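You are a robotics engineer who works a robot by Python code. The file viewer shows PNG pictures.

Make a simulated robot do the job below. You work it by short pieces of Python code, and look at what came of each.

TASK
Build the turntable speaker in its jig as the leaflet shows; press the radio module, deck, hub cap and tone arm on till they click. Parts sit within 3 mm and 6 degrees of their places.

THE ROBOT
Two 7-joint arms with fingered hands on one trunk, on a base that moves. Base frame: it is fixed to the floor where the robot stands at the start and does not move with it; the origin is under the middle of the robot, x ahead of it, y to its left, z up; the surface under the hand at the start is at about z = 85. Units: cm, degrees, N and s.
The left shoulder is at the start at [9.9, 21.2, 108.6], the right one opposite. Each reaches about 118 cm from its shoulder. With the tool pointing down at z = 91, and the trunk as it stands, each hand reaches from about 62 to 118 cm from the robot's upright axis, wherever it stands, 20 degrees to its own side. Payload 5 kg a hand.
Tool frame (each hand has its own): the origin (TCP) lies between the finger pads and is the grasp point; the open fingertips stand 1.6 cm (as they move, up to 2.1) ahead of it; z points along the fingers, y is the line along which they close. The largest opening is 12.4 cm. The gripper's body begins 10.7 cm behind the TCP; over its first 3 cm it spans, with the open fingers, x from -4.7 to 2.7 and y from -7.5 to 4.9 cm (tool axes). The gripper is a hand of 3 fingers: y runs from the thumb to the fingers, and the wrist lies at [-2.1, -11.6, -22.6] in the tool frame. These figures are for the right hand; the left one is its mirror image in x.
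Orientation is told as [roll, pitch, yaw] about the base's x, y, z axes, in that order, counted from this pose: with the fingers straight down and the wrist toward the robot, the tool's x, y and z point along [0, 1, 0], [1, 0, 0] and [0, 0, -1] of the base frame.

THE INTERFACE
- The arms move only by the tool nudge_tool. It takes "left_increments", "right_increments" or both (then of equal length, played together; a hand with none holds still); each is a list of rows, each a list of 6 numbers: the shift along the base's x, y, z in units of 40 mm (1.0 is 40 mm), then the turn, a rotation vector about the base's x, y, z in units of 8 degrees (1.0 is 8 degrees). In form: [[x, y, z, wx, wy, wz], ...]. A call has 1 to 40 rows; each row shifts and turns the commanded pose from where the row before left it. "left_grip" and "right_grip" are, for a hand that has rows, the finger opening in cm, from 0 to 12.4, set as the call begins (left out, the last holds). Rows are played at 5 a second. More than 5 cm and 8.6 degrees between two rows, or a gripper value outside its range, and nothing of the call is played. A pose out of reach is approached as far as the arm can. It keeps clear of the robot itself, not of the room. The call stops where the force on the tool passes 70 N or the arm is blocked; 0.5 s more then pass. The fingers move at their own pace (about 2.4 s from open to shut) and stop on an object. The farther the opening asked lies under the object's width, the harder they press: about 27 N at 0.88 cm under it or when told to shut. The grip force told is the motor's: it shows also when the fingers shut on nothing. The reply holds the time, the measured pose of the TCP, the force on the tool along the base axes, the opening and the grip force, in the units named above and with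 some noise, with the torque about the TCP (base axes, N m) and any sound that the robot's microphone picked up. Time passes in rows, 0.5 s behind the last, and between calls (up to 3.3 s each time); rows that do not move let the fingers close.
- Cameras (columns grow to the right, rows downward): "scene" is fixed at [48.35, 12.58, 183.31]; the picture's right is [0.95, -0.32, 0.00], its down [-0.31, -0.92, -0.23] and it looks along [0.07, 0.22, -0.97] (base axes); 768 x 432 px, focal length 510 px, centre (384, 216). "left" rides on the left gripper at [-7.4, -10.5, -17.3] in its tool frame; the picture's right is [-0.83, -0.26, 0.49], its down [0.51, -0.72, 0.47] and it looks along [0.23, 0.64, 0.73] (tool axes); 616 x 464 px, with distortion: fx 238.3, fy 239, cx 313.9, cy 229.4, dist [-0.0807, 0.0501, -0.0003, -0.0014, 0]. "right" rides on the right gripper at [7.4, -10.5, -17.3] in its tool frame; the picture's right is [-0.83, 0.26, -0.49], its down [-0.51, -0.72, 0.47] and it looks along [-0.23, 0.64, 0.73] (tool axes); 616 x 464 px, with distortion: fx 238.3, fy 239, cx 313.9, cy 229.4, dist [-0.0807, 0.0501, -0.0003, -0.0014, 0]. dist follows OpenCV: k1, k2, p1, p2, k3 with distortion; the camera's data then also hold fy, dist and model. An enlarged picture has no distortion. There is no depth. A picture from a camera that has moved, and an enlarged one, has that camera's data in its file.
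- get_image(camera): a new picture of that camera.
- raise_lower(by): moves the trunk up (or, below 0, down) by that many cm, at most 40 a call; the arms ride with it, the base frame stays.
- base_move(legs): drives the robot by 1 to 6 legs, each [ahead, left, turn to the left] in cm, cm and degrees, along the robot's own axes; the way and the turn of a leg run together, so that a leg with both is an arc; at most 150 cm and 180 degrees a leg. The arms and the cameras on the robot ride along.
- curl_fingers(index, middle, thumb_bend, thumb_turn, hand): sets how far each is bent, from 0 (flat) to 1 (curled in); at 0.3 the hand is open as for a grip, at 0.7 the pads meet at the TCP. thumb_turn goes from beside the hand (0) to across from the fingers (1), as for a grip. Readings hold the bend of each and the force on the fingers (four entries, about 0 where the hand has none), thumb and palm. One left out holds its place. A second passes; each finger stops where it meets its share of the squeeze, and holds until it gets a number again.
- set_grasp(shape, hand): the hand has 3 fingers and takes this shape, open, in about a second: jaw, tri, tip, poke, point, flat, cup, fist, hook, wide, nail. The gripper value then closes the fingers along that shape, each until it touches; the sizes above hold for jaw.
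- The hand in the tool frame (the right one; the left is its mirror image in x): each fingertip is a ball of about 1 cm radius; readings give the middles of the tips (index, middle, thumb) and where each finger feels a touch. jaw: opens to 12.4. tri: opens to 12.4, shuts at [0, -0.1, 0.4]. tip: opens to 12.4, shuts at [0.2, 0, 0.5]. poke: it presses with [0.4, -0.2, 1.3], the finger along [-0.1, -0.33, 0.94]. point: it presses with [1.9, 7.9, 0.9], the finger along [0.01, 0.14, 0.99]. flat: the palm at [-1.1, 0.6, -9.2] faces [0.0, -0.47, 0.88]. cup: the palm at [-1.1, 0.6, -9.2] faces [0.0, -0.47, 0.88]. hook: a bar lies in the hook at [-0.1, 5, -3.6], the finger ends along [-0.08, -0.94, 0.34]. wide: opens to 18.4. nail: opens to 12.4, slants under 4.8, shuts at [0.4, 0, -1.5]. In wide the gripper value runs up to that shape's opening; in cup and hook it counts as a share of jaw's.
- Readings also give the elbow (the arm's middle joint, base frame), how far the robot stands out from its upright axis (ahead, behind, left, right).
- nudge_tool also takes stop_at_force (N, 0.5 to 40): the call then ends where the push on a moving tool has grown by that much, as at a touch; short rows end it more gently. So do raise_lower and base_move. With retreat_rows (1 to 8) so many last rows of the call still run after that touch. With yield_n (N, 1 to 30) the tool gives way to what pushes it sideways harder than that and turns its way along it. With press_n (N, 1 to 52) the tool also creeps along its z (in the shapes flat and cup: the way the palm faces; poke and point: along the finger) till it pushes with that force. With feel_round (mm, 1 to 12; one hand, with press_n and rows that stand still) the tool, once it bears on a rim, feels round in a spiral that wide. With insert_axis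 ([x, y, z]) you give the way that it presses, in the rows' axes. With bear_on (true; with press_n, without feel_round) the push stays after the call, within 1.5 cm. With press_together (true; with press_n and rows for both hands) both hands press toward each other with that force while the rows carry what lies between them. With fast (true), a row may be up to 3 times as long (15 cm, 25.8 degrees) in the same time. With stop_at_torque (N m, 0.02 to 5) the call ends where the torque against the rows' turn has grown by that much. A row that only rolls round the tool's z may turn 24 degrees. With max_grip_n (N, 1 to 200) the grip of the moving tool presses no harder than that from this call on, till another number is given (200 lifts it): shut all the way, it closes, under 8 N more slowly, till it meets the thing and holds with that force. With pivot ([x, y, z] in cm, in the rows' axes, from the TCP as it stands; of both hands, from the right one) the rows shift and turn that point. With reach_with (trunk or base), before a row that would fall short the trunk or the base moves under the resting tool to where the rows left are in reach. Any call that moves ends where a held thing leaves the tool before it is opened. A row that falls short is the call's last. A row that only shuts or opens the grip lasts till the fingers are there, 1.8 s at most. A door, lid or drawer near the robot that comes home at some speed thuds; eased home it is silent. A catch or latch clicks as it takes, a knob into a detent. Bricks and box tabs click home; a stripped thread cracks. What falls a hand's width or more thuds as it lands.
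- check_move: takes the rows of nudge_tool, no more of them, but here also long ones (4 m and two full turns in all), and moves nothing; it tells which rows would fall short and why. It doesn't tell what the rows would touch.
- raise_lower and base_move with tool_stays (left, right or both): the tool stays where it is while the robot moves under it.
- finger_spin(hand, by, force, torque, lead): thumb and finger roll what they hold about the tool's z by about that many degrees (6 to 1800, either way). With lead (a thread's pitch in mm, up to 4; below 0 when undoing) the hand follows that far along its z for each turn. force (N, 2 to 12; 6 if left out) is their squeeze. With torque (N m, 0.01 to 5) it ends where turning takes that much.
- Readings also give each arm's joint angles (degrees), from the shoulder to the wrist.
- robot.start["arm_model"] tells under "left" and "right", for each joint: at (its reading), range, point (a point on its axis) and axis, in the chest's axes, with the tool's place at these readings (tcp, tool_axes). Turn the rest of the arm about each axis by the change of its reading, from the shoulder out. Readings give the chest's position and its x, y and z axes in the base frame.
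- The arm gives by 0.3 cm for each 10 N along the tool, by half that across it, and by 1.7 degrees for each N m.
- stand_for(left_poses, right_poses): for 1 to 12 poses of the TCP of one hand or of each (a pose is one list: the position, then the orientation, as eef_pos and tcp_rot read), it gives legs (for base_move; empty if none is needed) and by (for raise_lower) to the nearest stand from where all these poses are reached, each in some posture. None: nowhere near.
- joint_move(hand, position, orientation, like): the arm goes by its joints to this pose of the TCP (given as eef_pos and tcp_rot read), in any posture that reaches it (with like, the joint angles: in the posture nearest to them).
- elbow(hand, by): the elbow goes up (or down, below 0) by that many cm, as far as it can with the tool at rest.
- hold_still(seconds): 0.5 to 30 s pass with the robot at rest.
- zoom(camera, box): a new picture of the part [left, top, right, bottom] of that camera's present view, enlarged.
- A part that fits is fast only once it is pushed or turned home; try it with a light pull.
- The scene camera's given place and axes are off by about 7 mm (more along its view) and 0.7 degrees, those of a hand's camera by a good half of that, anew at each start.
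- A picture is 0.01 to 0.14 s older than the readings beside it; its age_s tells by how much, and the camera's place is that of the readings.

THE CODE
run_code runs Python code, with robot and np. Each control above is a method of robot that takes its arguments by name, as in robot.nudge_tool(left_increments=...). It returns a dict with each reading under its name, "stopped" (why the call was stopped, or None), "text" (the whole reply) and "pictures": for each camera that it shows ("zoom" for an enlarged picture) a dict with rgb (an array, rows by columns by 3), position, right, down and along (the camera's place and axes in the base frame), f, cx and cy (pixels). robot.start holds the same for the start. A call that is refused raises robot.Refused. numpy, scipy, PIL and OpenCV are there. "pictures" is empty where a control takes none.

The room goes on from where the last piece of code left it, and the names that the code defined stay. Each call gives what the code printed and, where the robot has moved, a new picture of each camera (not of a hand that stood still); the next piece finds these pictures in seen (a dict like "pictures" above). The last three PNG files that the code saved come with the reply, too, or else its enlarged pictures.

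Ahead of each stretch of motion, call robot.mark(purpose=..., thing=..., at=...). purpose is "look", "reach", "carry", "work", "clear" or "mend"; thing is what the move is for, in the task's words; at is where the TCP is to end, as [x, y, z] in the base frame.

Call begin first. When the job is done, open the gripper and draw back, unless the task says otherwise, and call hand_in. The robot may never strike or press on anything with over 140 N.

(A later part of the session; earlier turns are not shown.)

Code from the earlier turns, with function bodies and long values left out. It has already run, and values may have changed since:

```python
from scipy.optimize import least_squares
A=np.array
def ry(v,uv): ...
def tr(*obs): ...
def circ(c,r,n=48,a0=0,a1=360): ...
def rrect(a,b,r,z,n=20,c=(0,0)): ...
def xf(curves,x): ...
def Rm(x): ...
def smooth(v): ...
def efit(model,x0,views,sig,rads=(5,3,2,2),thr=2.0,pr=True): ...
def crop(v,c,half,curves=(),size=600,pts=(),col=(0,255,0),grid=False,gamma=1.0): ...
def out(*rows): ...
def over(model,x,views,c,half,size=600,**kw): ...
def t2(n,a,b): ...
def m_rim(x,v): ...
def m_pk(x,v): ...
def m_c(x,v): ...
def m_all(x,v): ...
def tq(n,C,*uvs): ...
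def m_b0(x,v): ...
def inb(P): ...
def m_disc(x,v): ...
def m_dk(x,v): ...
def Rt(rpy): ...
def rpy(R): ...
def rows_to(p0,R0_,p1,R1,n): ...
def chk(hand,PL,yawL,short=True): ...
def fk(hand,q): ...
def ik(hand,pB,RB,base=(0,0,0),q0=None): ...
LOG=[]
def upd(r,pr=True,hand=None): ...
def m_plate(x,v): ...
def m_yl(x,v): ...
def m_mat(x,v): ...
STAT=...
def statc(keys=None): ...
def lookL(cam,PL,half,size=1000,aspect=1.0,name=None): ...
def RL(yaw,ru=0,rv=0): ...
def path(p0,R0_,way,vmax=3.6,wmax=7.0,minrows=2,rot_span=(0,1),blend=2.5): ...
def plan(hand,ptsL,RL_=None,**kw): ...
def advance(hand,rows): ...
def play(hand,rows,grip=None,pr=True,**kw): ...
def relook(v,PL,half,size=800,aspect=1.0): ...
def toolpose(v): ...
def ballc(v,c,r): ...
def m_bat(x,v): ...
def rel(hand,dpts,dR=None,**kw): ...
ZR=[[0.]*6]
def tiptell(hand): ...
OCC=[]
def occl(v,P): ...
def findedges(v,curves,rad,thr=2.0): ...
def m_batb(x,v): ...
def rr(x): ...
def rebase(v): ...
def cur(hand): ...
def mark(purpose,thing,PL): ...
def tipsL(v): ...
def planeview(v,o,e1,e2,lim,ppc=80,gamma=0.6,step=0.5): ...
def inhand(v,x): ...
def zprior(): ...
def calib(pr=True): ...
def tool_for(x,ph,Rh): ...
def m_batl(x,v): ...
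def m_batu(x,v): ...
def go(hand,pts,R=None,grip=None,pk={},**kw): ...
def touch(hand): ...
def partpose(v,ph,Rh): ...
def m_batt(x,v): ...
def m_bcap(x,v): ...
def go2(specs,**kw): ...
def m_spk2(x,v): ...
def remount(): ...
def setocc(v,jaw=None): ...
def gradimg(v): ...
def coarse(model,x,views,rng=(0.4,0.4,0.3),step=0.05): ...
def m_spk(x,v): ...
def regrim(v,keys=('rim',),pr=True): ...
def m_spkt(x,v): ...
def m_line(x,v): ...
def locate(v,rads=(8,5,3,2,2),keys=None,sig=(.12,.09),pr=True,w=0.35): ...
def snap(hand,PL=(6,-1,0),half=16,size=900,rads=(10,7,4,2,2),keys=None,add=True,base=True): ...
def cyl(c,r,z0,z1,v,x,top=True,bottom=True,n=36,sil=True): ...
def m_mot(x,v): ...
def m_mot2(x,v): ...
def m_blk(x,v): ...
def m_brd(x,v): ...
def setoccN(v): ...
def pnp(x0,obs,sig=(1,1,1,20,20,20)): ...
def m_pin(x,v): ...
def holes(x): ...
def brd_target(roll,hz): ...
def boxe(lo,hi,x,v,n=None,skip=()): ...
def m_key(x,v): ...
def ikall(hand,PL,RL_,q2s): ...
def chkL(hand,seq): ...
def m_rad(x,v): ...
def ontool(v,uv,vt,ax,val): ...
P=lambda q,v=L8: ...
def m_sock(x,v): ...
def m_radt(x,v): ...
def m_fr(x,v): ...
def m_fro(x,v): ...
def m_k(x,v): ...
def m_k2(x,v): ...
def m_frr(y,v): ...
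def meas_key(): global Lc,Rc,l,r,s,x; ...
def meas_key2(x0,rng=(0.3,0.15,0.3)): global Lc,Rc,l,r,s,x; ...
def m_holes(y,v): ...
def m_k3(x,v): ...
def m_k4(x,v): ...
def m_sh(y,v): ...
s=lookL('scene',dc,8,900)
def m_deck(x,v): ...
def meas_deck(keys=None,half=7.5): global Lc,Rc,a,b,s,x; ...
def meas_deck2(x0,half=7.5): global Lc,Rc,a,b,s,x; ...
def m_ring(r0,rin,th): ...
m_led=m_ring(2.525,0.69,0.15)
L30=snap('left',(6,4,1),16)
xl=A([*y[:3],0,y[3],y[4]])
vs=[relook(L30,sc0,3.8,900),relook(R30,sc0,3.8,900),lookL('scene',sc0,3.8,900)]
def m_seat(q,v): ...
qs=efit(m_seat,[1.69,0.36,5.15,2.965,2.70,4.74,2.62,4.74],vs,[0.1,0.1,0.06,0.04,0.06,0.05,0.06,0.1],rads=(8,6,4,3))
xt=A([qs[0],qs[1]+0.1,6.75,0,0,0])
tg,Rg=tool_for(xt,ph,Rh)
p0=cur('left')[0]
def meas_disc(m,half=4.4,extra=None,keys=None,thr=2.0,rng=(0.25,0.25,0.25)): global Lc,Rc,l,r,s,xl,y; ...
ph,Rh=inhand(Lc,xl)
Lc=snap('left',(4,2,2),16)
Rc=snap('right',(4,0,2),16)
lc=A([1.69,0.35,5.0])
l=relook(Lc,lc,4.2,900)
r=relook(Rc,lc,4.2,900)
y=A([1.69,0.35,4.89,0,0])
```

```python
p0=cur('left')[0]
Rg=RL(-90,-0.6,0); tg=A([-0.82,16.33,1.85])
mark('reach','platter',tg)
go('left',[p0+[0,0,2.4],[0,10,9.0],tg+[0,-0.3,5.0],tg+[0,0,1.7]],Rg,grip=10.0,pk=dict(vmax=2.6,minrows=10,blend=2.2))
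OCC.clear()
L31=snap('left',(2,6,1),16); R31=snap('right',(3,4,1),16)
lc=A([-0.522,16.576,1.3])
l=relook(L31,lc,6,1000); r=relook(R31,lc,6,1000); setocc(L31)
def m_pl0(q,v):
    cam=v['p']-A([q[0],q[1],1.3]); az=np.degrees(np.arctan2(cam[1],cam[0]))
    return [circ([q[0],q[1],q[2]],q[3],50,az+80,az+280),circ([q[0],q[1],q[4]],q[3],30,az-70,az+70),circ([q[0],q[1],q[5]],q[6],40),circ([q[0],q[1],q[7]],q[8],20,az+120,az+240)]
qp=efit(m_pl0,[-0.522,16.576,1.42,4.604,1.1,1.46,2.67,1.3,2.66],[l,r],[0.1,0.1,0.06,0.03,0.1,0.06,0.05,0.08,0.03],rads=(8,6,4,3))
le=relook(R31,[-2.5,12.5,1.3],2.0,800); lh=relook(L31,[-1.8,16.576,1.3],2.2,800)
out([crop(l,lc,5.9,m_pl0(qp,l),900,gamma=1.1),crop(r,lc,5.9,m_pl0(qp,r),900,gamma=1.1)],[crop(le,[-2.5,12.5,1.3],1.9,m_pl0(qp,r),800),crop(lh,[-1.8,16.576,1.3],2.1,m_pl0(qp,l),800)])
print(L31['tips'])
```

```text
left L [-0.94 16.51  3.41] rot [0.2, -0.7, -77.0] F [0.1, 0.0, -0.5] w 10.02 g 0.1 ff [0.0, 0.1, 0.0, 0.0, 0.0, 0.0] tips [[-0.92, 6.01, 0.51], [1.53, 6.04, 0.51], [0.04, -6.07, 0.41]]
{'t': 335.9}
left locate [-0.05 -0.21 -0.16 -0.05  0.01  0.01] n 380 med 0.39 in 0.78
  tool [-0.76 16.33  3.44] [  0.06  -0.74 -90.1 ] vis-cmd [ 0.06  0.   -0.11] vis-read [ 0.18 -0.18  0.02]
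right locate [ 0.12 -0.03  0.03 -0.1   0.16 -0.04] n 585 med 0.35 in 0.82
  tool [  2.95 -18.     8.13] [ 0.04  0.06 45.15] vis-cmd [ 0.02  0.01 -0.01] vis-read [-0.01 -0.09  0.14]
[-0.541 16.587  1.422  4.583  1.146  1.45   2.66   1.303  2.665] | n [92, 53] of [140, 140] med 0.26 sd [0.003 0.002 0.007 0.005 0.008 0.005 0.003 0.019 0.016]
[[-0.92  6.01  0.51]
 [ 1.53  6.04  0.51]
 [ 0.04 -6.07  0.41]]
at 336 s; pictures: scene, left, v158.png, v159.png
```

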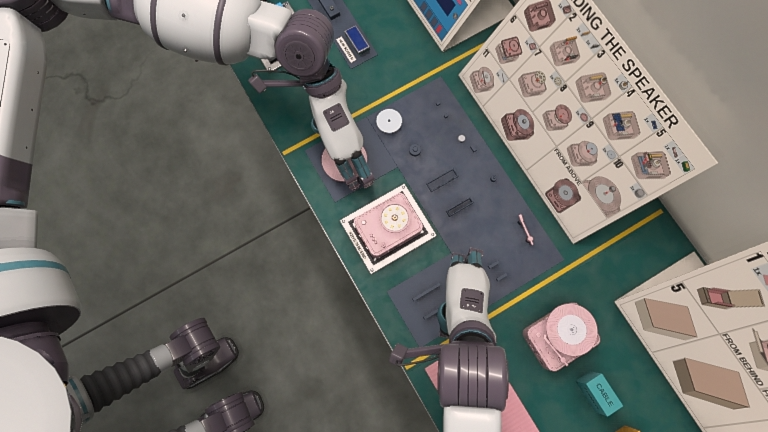

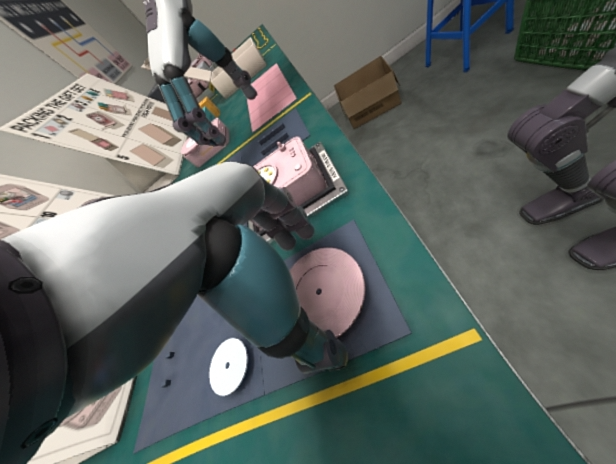

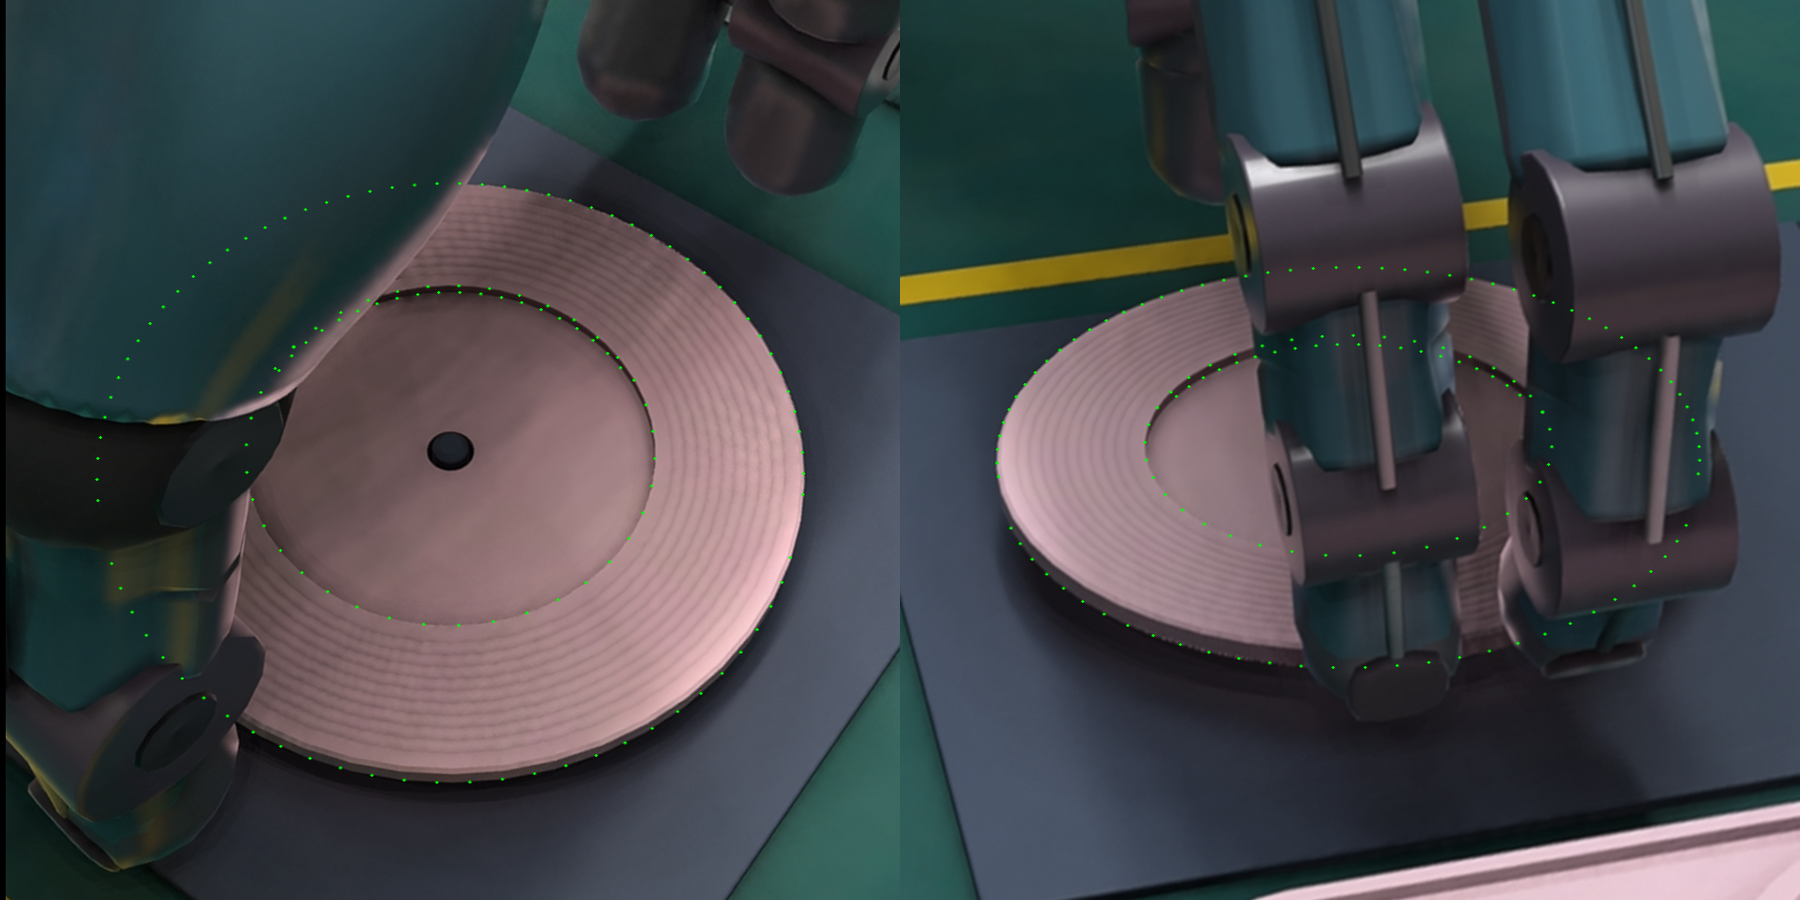

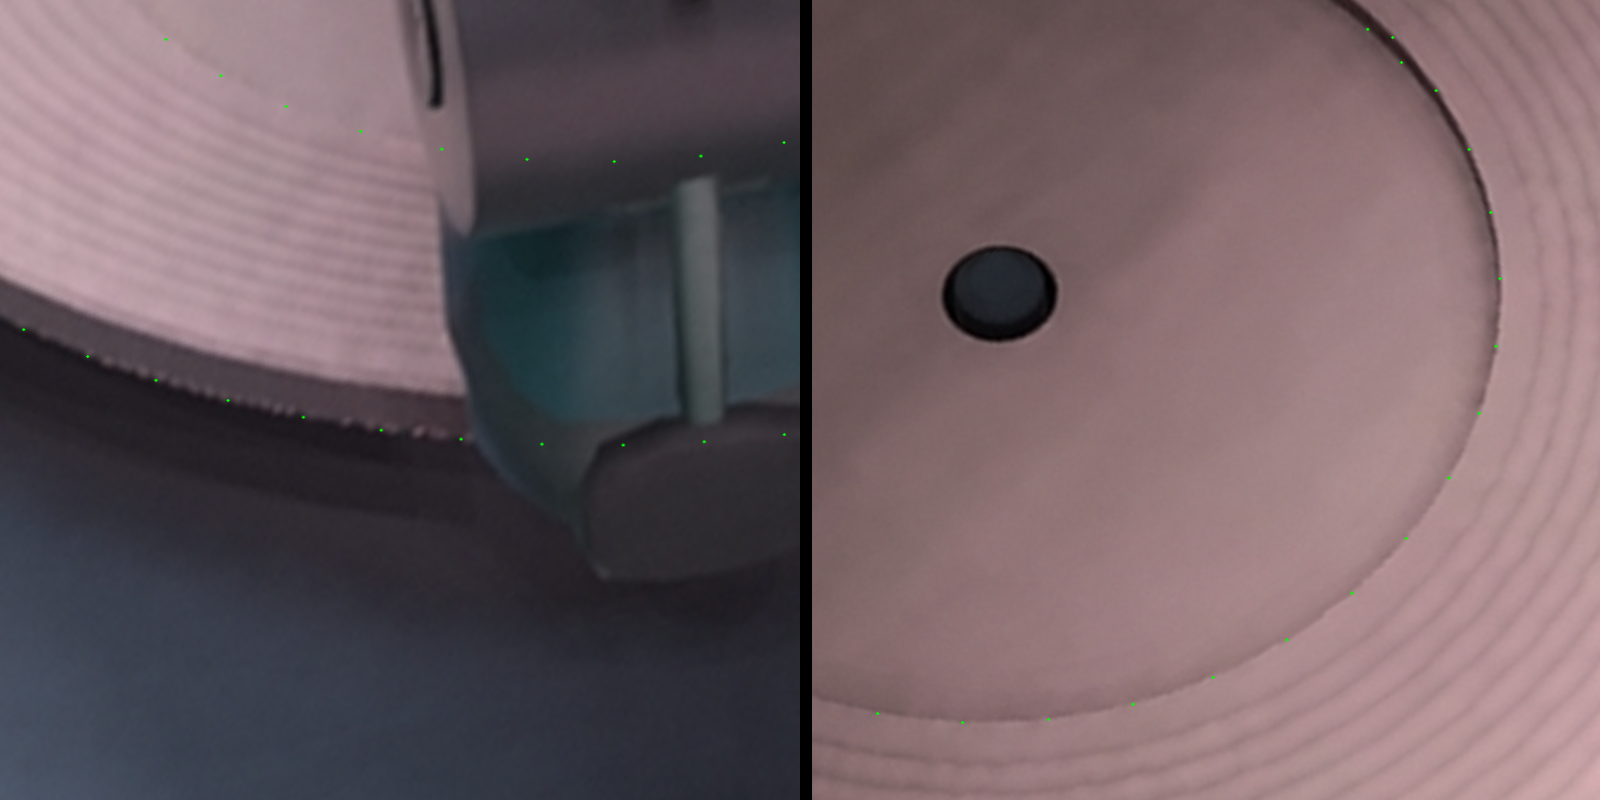

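```python
tg=A([-0.82,16.34,1.85])
mark('reach','platter',tg)
go('left',[tg+[0,0,0.9],tg],Rg,pk=dict(vmax=0.6,minrows=4,blend=0.3),stop_at_force=2.5); touch('left')
play('left',ZR*6,grip=0,max_grip_n=7); touch('left')
STAT.pop('platter',None)
OCC.clear()
L32=snap('left',(2,6,1),16); R32=snap('right',(3,4,1),16)
def m_pl(y,v):
    x6=[y[0],y[1],y[2],0,y[3],y[4]]; cam=v['p']-A(y[:3]); az=np.degrees(np.arctan2(cam[1],cam[0]))
    o=[circ([0,0,-0.03],4.59,50,az+80,az+280),circ([0,0,-0.31],4.59,30,az-70,az+70),circ([0,0,0],2.66,30,az+100,az+260),circ([0,0,-0.15],0.305,16)]
    return xf(o,x6)
l=relook(L32,lc,6,1000); r=relook(R32,lc,6,1000); setocc(L32)
y=efit(m_pl,[-0.53,16.58,1.45,0,0],[l,r],[0.2,0.2,0.1,3,3],rads=(10,8,6,4,3)); xl=A([*y[:3],0,y[3],y[4]]); print(inhand(L32,xl)[0])
lh=relook(L32,[-0.53,16.58,1.3],1.2,600)
out([crop(l,lc,5.9,m_pl(y,l),900,pts=tipsL(L32)),crop(r,lc,5.9,m_pl(y,r),900,pts=tipsL(L32))],[lh])
```

```text
left L [-0.94 16.54  1.86] rot [0.3, -0.6, -77.1] F [-0.5, -0.9, 0.2] w 10.02 g 0.0 ff [0.0, 0.0, 0.0, 0.1, 0.1, 0.1] tips [[-0.92, 6.01, 0.51], [1.53, 6.04, 0.51], [0.04, -6.07, 0.41]]
{'t': 337.1}
touch None
left L [-0.93 16.55  1.87] rot [0.3, -0.6, -77.0] F [-0.5, -0.1, -0.1] w 8.13 g 7.3 ff [4.8, 2.3, 0.1, 0.0, 6.8, 0.0] tips [[-0.86, 4.99, 0.42], [1.47, 4.96, 0.54], [-0.01, -5.5, 0.34]]
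{'t': 339.3}
touch [[-0.84, 4.2, 0.6], [1.38, 4.18, 0.58], [0.1, -4.7, 0.4]]
left locate [ 0.04 -0.3   0.03  0.07 -0.03  0.01] n 268 med 0.89 in 0.54
  tool [-0.77 16.29  1.86] [  0.21  -0.54 -90.1 ] vis-cmd [ 0.05 -0.05  0.01] vis-read [ 0.15 -0.26 -0.01]
right locate [ 0.13 -0.03  0.04 -0.09  0.18 -0.04] n 548 med 0.3 in 0.84
  tool [  2.94 -18.02   8.14] [ 0.06  0.05 45.15] vis-cmd [-0.01 -0.02  0.01] vis-read [-0.02 -0.08  0.14]
[-0.45  16.635  1.447  1.254  0.081] | n [75, 41] of [126, 126] med 0.45 sd [0.003 0.003 0.005 0.066 0.119]
[ 0.321 -0.353  0.412]
at 339 s; pictures: scene, left, v160.png, v161.png
```

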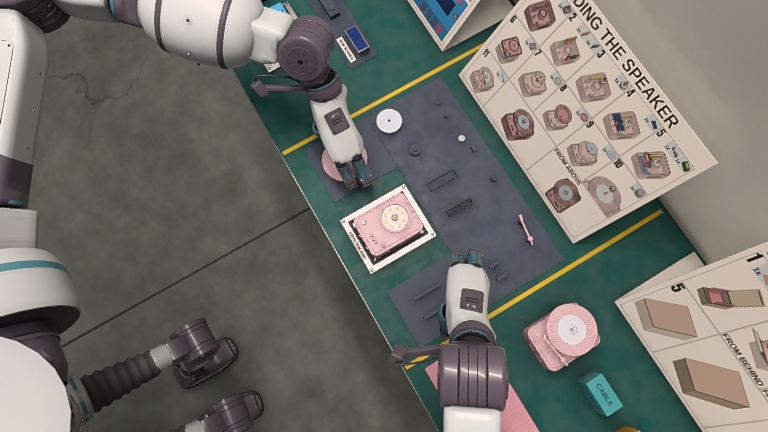

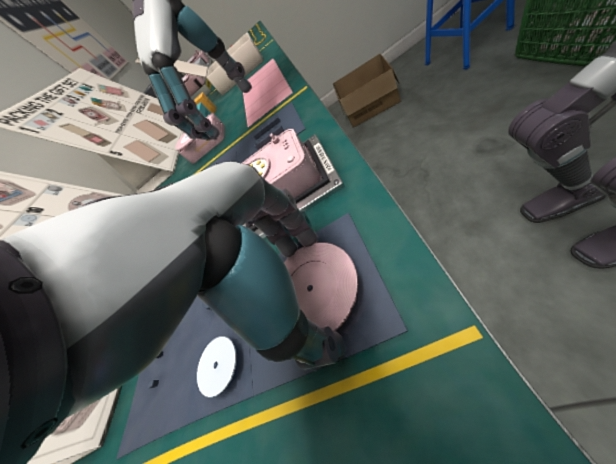

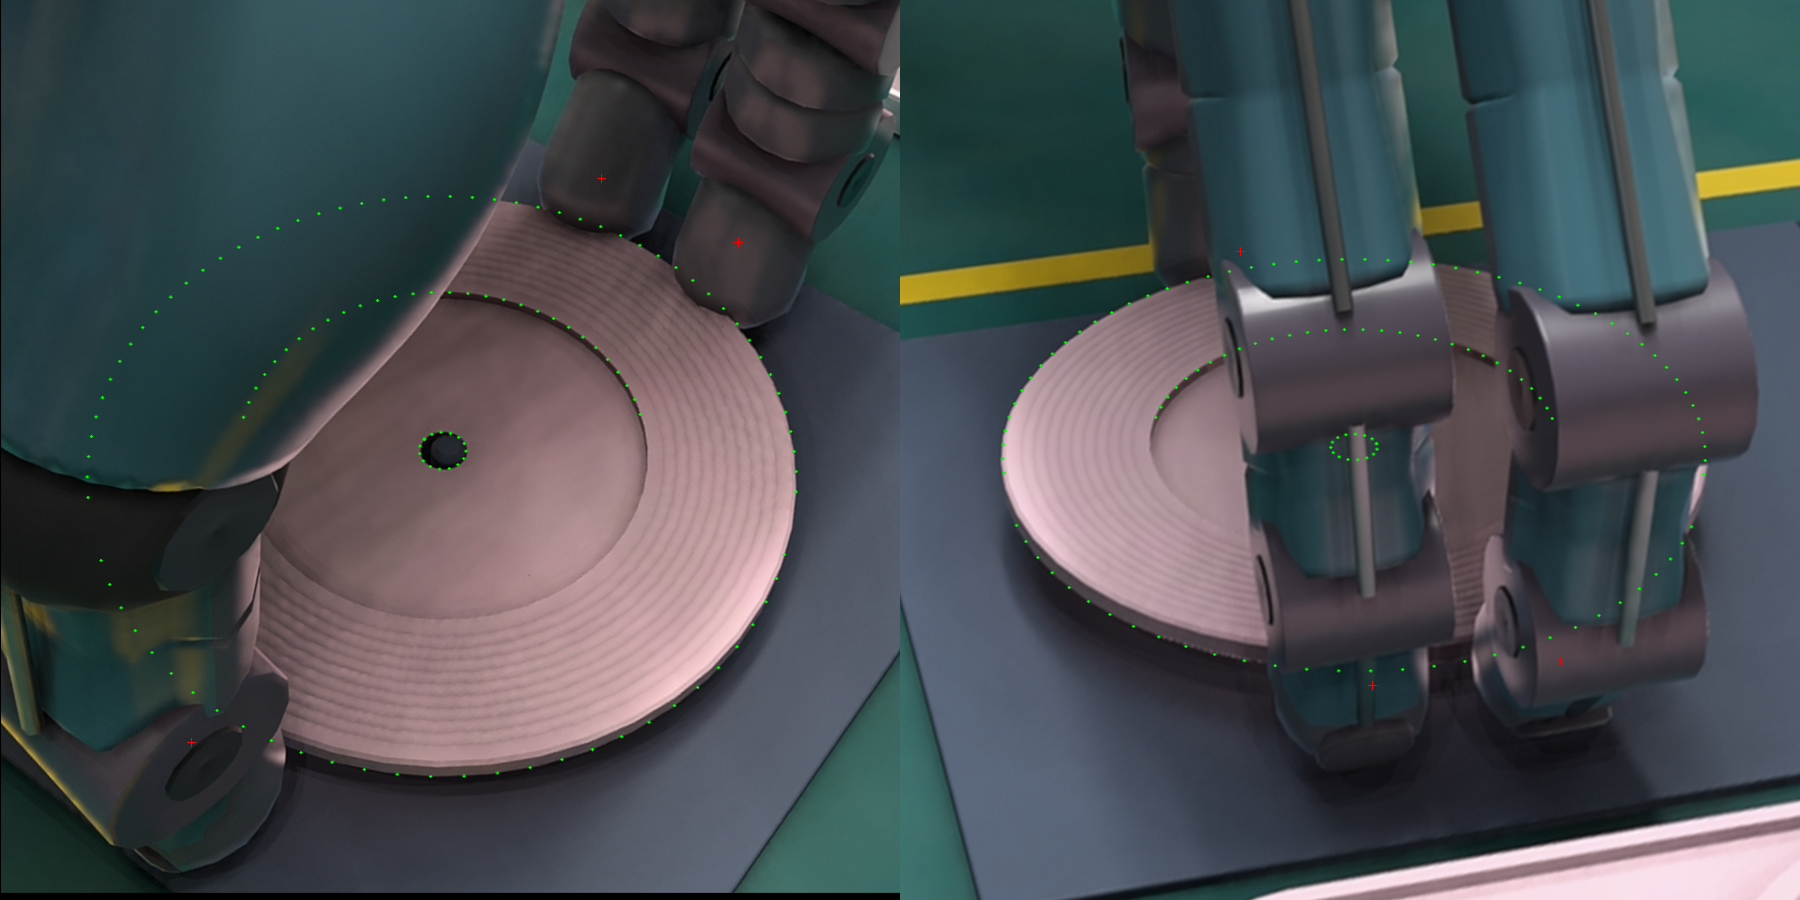

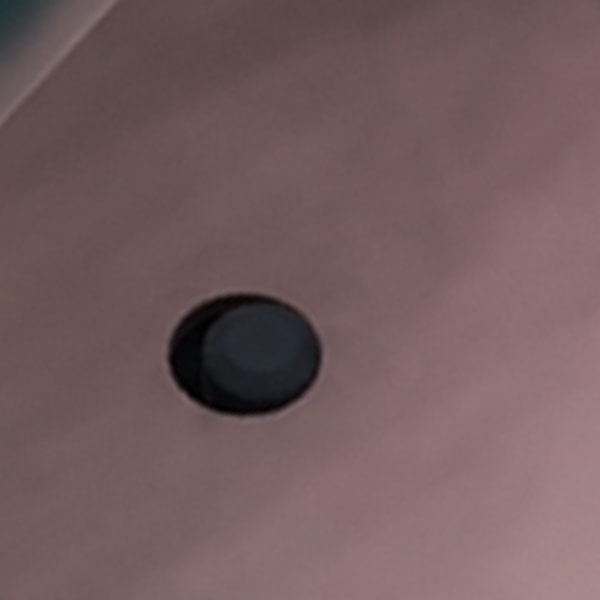

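```python
ph,Rh=inhand(L32,xl*A([1,1,1,1,0.6,1]))
SH=A([1.675,0.365])
xt=A([SH[0],SH[1],6.9,0,0,0]); tg,Rg=tool_for(xt,ph,Rh); print(tg,rpy(Rg))
mark('carry','platter',tg-[0,0,1.4])
play('left',rel('left',[[-0.05,-0.03,0.1],[-0.05,-0.03,0.9]],vmax=0.35,minrows=3,blend=0.03)); touch('left')
p0=cur('left')[0]
go('left',[p0+[0,-0.3,5.6],tg+[-0.6,5,1.6],tg+[0,0,1.4],tg],Rg,pk=dict(vmax=2.2,minrows=12,blend=2.0)); touch('left')
KP=[k for k in STAT if k!='dtop']
meas_disc(m_pl,half=5.8,keys=KP)
lh=relook(Lc,[*SH,6.5],1.2,700); out([lh])
```

```text
[1.351 0.022 7.318] [  0.291  -1.295 -90.102]
left L [-1.06 16.5   2.73] rot [0.3, -0.6, -77.0] F [-1.3, 0.2, -0.1] w 8.12 g 7.1 ff [4.4, 2.1, 0.0, 0.1, 6.7, 0.0] tips [[-0.86, 4.99, 0.42], [1.47, 4.96, 0.54], [-0.01, -5.5, 0.34]]
{'t': 340.6}
touch [[-0.8, 4.19, 0.7], [1.45, 4.2, 0.59], [0.08, -4.76, 0.34]]
left L [1.21 0.23 7.28] rot [0.2, -1.1, -76.5] F [0.1, 0.6, -0.9] w 7.74 g 7.3 ff [0.0, 2.6, 0.0, 0.1, 2.7, 0.0] tips [[-0.8, 4.31, 0.5], [1.65, 4.98, 0.47], [-0.09, -4.86, 0.38]]
{'t': 343.8}
touch [None, [0.95, 4.9, 1.59], [0.09, -3.97, 0.45]]
left locate [ 0.19  0.01 -0.05 -0.07 -0.01 -0.04] n 274 med 0.35 in 0.8
  tool [1.36 0.13 7.3 ] [  0.13  -1.2  -89.68] vis-cmd [ 0.01  0.11 -0.02] vis-read [ 0.15 -0.09  0.01]
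right locate [ 0.12 -0.05 -0.01 -0.05  0.13 -0.01] n 376 med 0.39 in 0.8
  tool [  2.94 -17.98   8.12] [ 0.03  0.01 45.18] vis-cmd [-0.    0.04 -0.01] vis-read [ 0.   -0.09  0.12]
pred [1.679 0.479 6.88  0.423 0.09  0.157]
[ 1.66   0.259  6.669 -0.329 -0.056] | n [40, 37, 15] of [126, 126, 126] med 1.04 sd [0.005 0.005 0.006 0.118 0.176]
inhand [ 0.3   -0.138  0.626]
at 344 s; pictures: scene, left, v162.png, v163.png, v164.png
```

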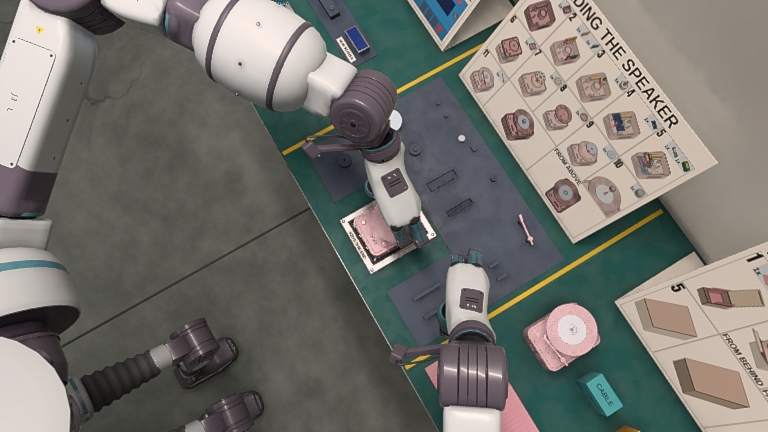

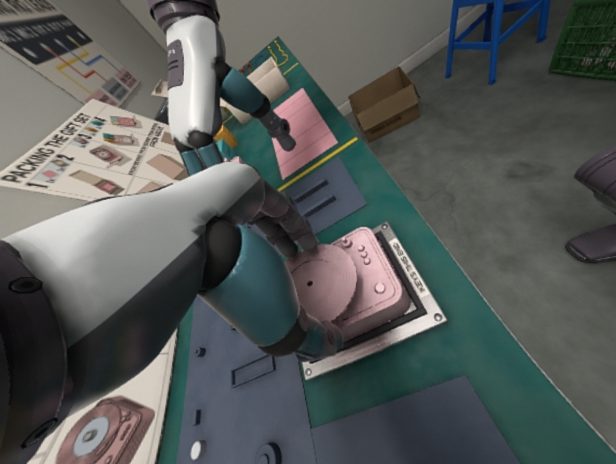

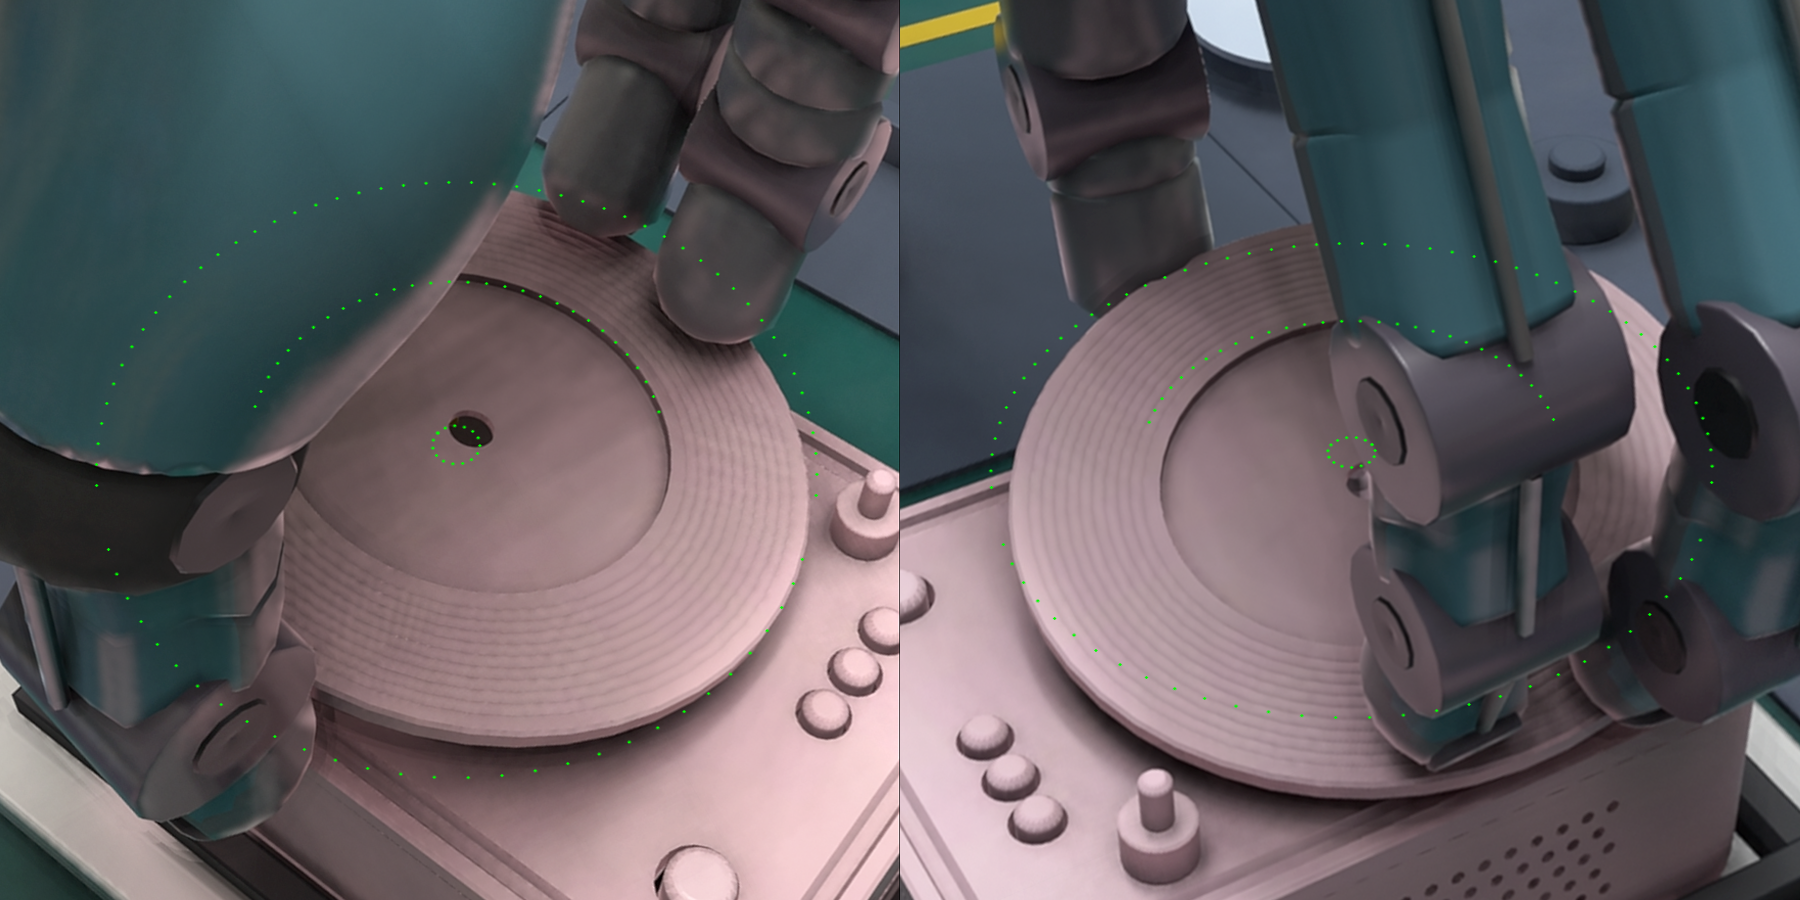

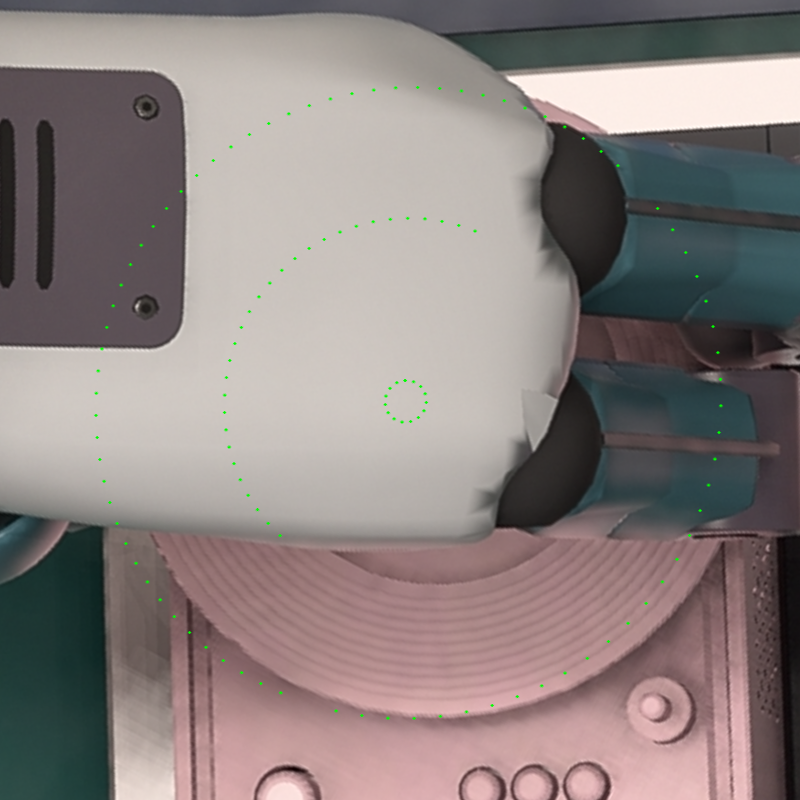

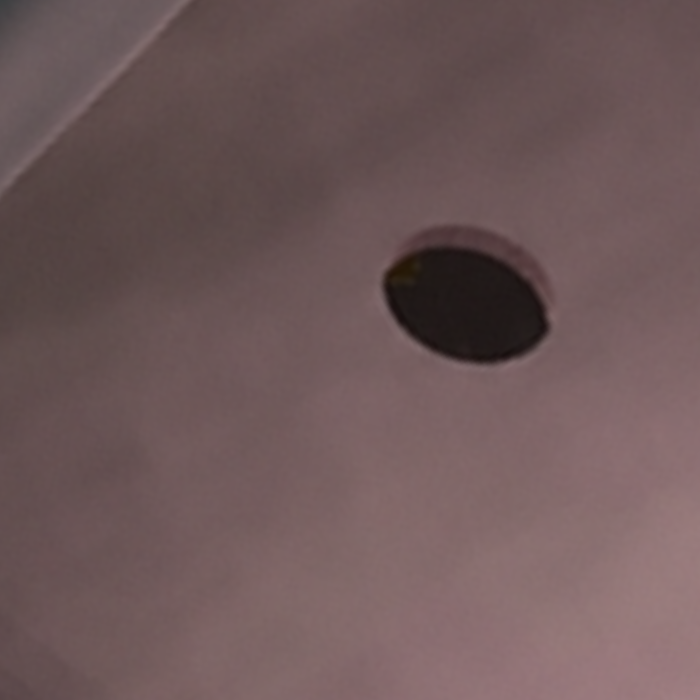

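```python
setocc(Lc)
lc=A([1.69,0.35,6.48])
cl=crop(l,lc,5.8,size=900); cr=crop(r,lc,5.8,size=900); 
P_,e=tr((cl,(471,429)),(cr,(466,478))); print(P_,e)
best=[]
for ru in (8,11,14):
    y0=coarse(m_pl,[P_[0],P_[1],P_[2]+0.15,ru,0],[l,r],(0.3,0.3,0.3),0.05)
    best.append(efit(m_pl,y0,[l,r,s],[0.2,0.2,0.2,4,4],rads=(14,10,8,6,4,3)))
y=best[1]; xl=A([*y[:3],0,y[3],y[4]])
print(xf([A([[0,0,-0.15],[0,0,-0.33],[0,4.59,0],[0,4.59,-0.33],[0,-4.59,0],[0,-4.59,-0.33],[0,-2.9,-0.33],[4.59,0,-0.33],[-4.59,0,-0.33]])],xl)[0].round(2))
print([t.round(2) for t in tipsL(Lc)])
out([crop(l,lc,5.8,m_pl(y,l),900,gamma=0.9),crop(r,lc,5.8,m_pl(y,r),900,gamma=0.9)])
for g in LOG[-3:]: print(g['t'],g.get('heard'),g.get('stopped'),[k for k in g if 'left' not in k and 'right' not in k])
```

```text
[ 1.686 -0.128  6.387] [3.  3.1]
[ 1.688 -0.183  6.463  9.441 -6.117] | n [58, 73, 31] of [126, 126, 126] med 1.21 sd [0.003 0.004 0.005 0.085 0.168]
[ 1.691 -0.179  6.456  9.498 -5.908] | n [58, 73, 28] of [126, 126, 126] med 1.05 sd [0.003 0.004 0.005 0.083 0.145]
[ 1.705 -0.221  6.443 10.982 -3.869] | n [62, 57, 27] of [126, 126, 126] med 1.09 sd [0.004 0.003 0.004 0.077 0.136]
[[ 1.71 -0.15  6.31]
 [ 1.72 -0.12  6.13]
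 [ 1.65  4.35  7.21]
 [ 1.69  4.4   6.89]
 [ 1.73 -4.71  5.7 ]
 [ 1.76 -4.65  5.38]
 [ 1.75 -2.98  5.65]
 [ 6.29 -0.16  6.6 ]
 [-2.84 -0.09  5.66]]
[array([ 0.58, -4.19,  6.89]), array([ 3.04, -4.85,  6.94]), array([1.24, 4.98, 6.82])]
339.3 None None ['stopped', 'text', 't', 'robot x, y, heading', 'stands out', 'chest position', 'chest axes']
340.6 None None ['stopped', 'text', 't', 'robot x, y, heading', 'stands out', 'chest position', 'chest axes']
343.8 None None ['stopped', 'text', 't', 'robot x, y, heading', 'stands out', 'chest position', 'chest axes']
at 344 s; pictures: v165.png
```

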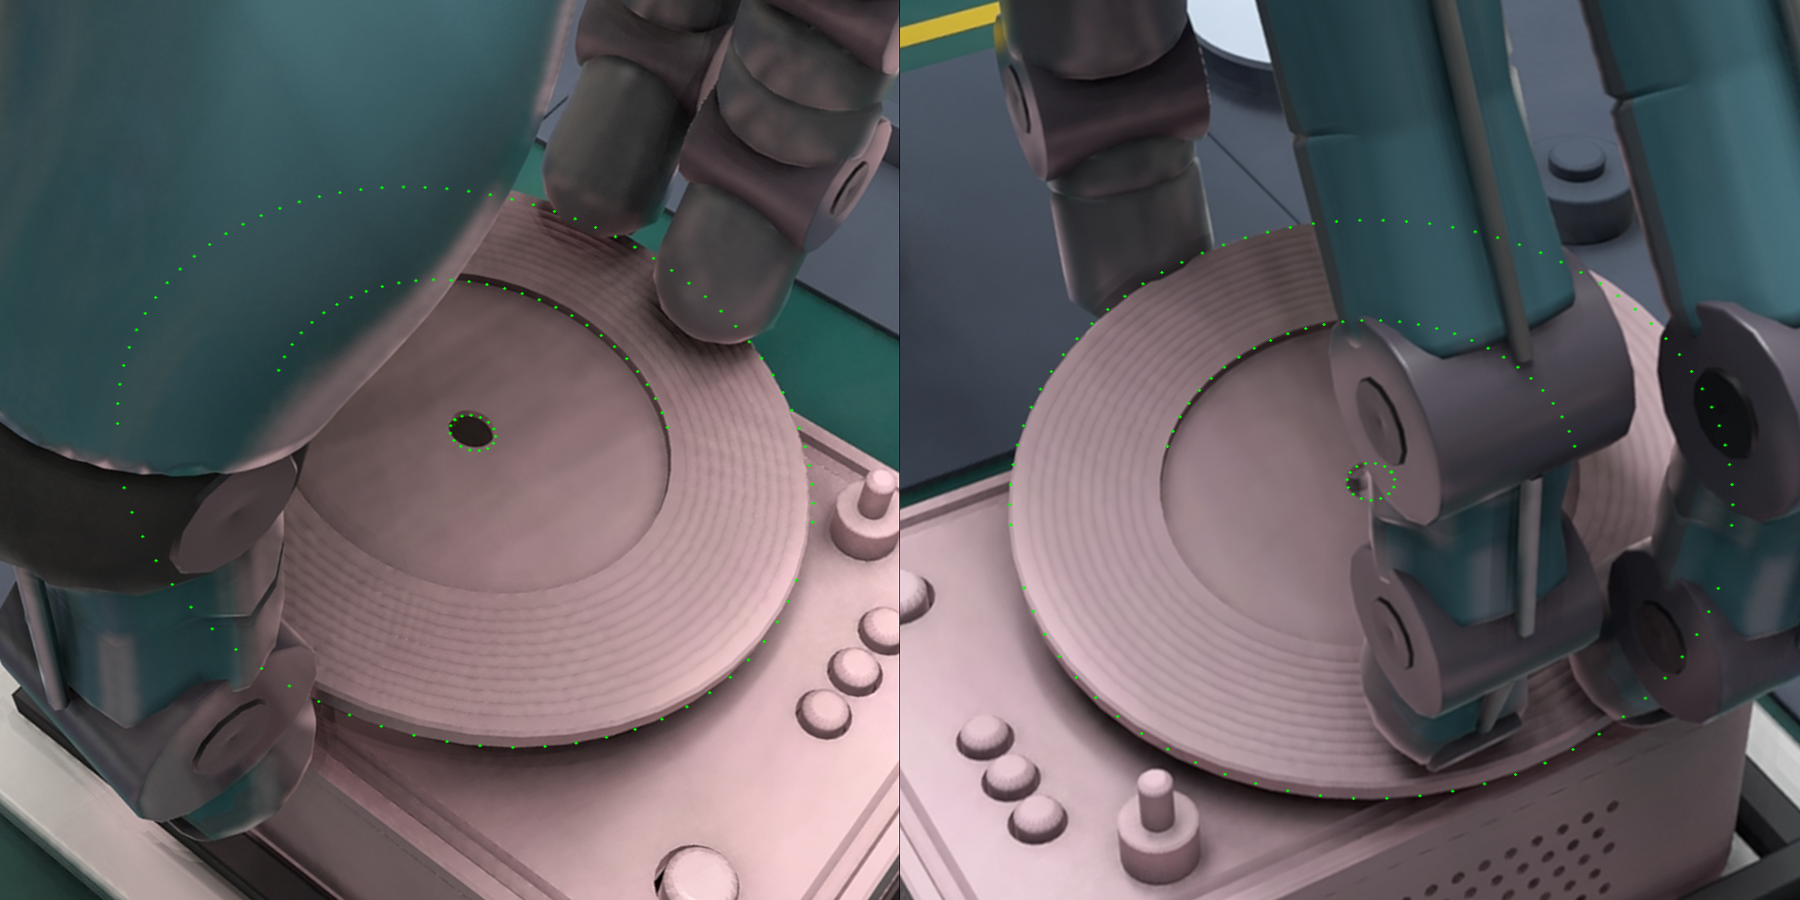

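```python
def m_pl2(y,v):
    x6=[y[0],y[1],y[2],0,y[3],y[4]]; cam=(v['p']-A(y[:3]))@Rm(x6); az=np.degrees(np.arctan2(cam[1],cam[0]))
    o=[circ([0,0,-0.03],4.59,50,az+80,az+280),circ([0,0,-0.31],4.59,30,az-70,az+70),circ([0,0,0],2.66,30,az+100,az+260),circ([0,0,-0.15],2.66,24,az+120,az+240),circ([0,0,0],2.66,24,az-80,az+80),circ([0,0,-0.15],0.305,16)]
    return xf(o,x6)
# hand-picked edge points
obs=[(cl,2.66,0,[(462,273),(540,289),(620,340),(668,430),(660,510),(600,575),(500,594),(400,578),(330,525)]),(cl,4.59,-0.03,[(515,193),(760,352),(800,440)]),(cl,4.59,-0.31,[(540,746),(680,712),(780,610),(380,727)]),
     (cr,2.66,0,[(430,322),(340,358),(278,425),(262,500),(300,580),(400,635)]),(cr,4.59,-0.03,[(400,224),(250,280),(150,375),(112,480),(740,300)]),(cr,4.59,-0.31,[(200,690),(330,770),(480,799),(640,765)])]
def rr(y):
    x6=[y[0],y[1],y[2],0,y[3],y[4]]; R=Rm(x6); o=[]
    for v,r_,z,pts in obs:
        for uv in pts:
            p,d=ry(v,uv); p=R.T@(p-A(y[:3])); d=R.T@d; q=p+d*(z-p[2])/d[2]; o.append(np.hypot(q[0],q[1])-r_)
    return A(o)
sol=least_squares(rr,[1.69,-0.13,6.5,10,-3],loss='soft_l1',f_scale=0.03); print(sol.x.round(3),np.abs(sol.fun).max().round(3))
y=efit(m_pl2,sol.x,[l,r,s],[0.1,0.1,0.1,2,2],rads=(5,4,3)); xl=A([*y[:3],0,y[3],y[4]])
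print(xf([A([[0,0,-0.15],[0,0,-0.33],[0,4.59,0],[0,-4.59,-0.33],[0,-2.9,-0.33]])],xl)[0].round(2))
sv=[crop(v,[1.675,0.365,5.9],0.9,size=600) for v in vs]
cvs=[circ([1.675,0.365,6.15],0.14,16),circ([1.675,0.365,6.0],0.275,24)]
out([crop(l,lc,5.8,m_pl2(y,l),900,gamma=0.9),crop(r,lc,5.8,m_pl2(y,r),900,gamma=0.9)],[crop(v,[1.675,0.365,5.9],0.9,cvs,size=600) for v in vs])
```

```text
[ 1.7   -0.193  6.51   8.843 -7.545] 0.104
[ 1.659 -0.202  6.505  9.115 -7.528] | n [96, 97, 47] of [174, 174, 174] med 0.96 sd [0.003 0.003 0.003 0.076 0.072]
[[ 1.68 -0.18  6.36]
 [ 1.7  -0.15  6.18]
 [ 1.61  4.33  7.23]
 [ 1.75 -4.68  5.46]
 [ 1.73 -3.01  5.72]]
at 344 s; pictures: v166.png, v167.png
```

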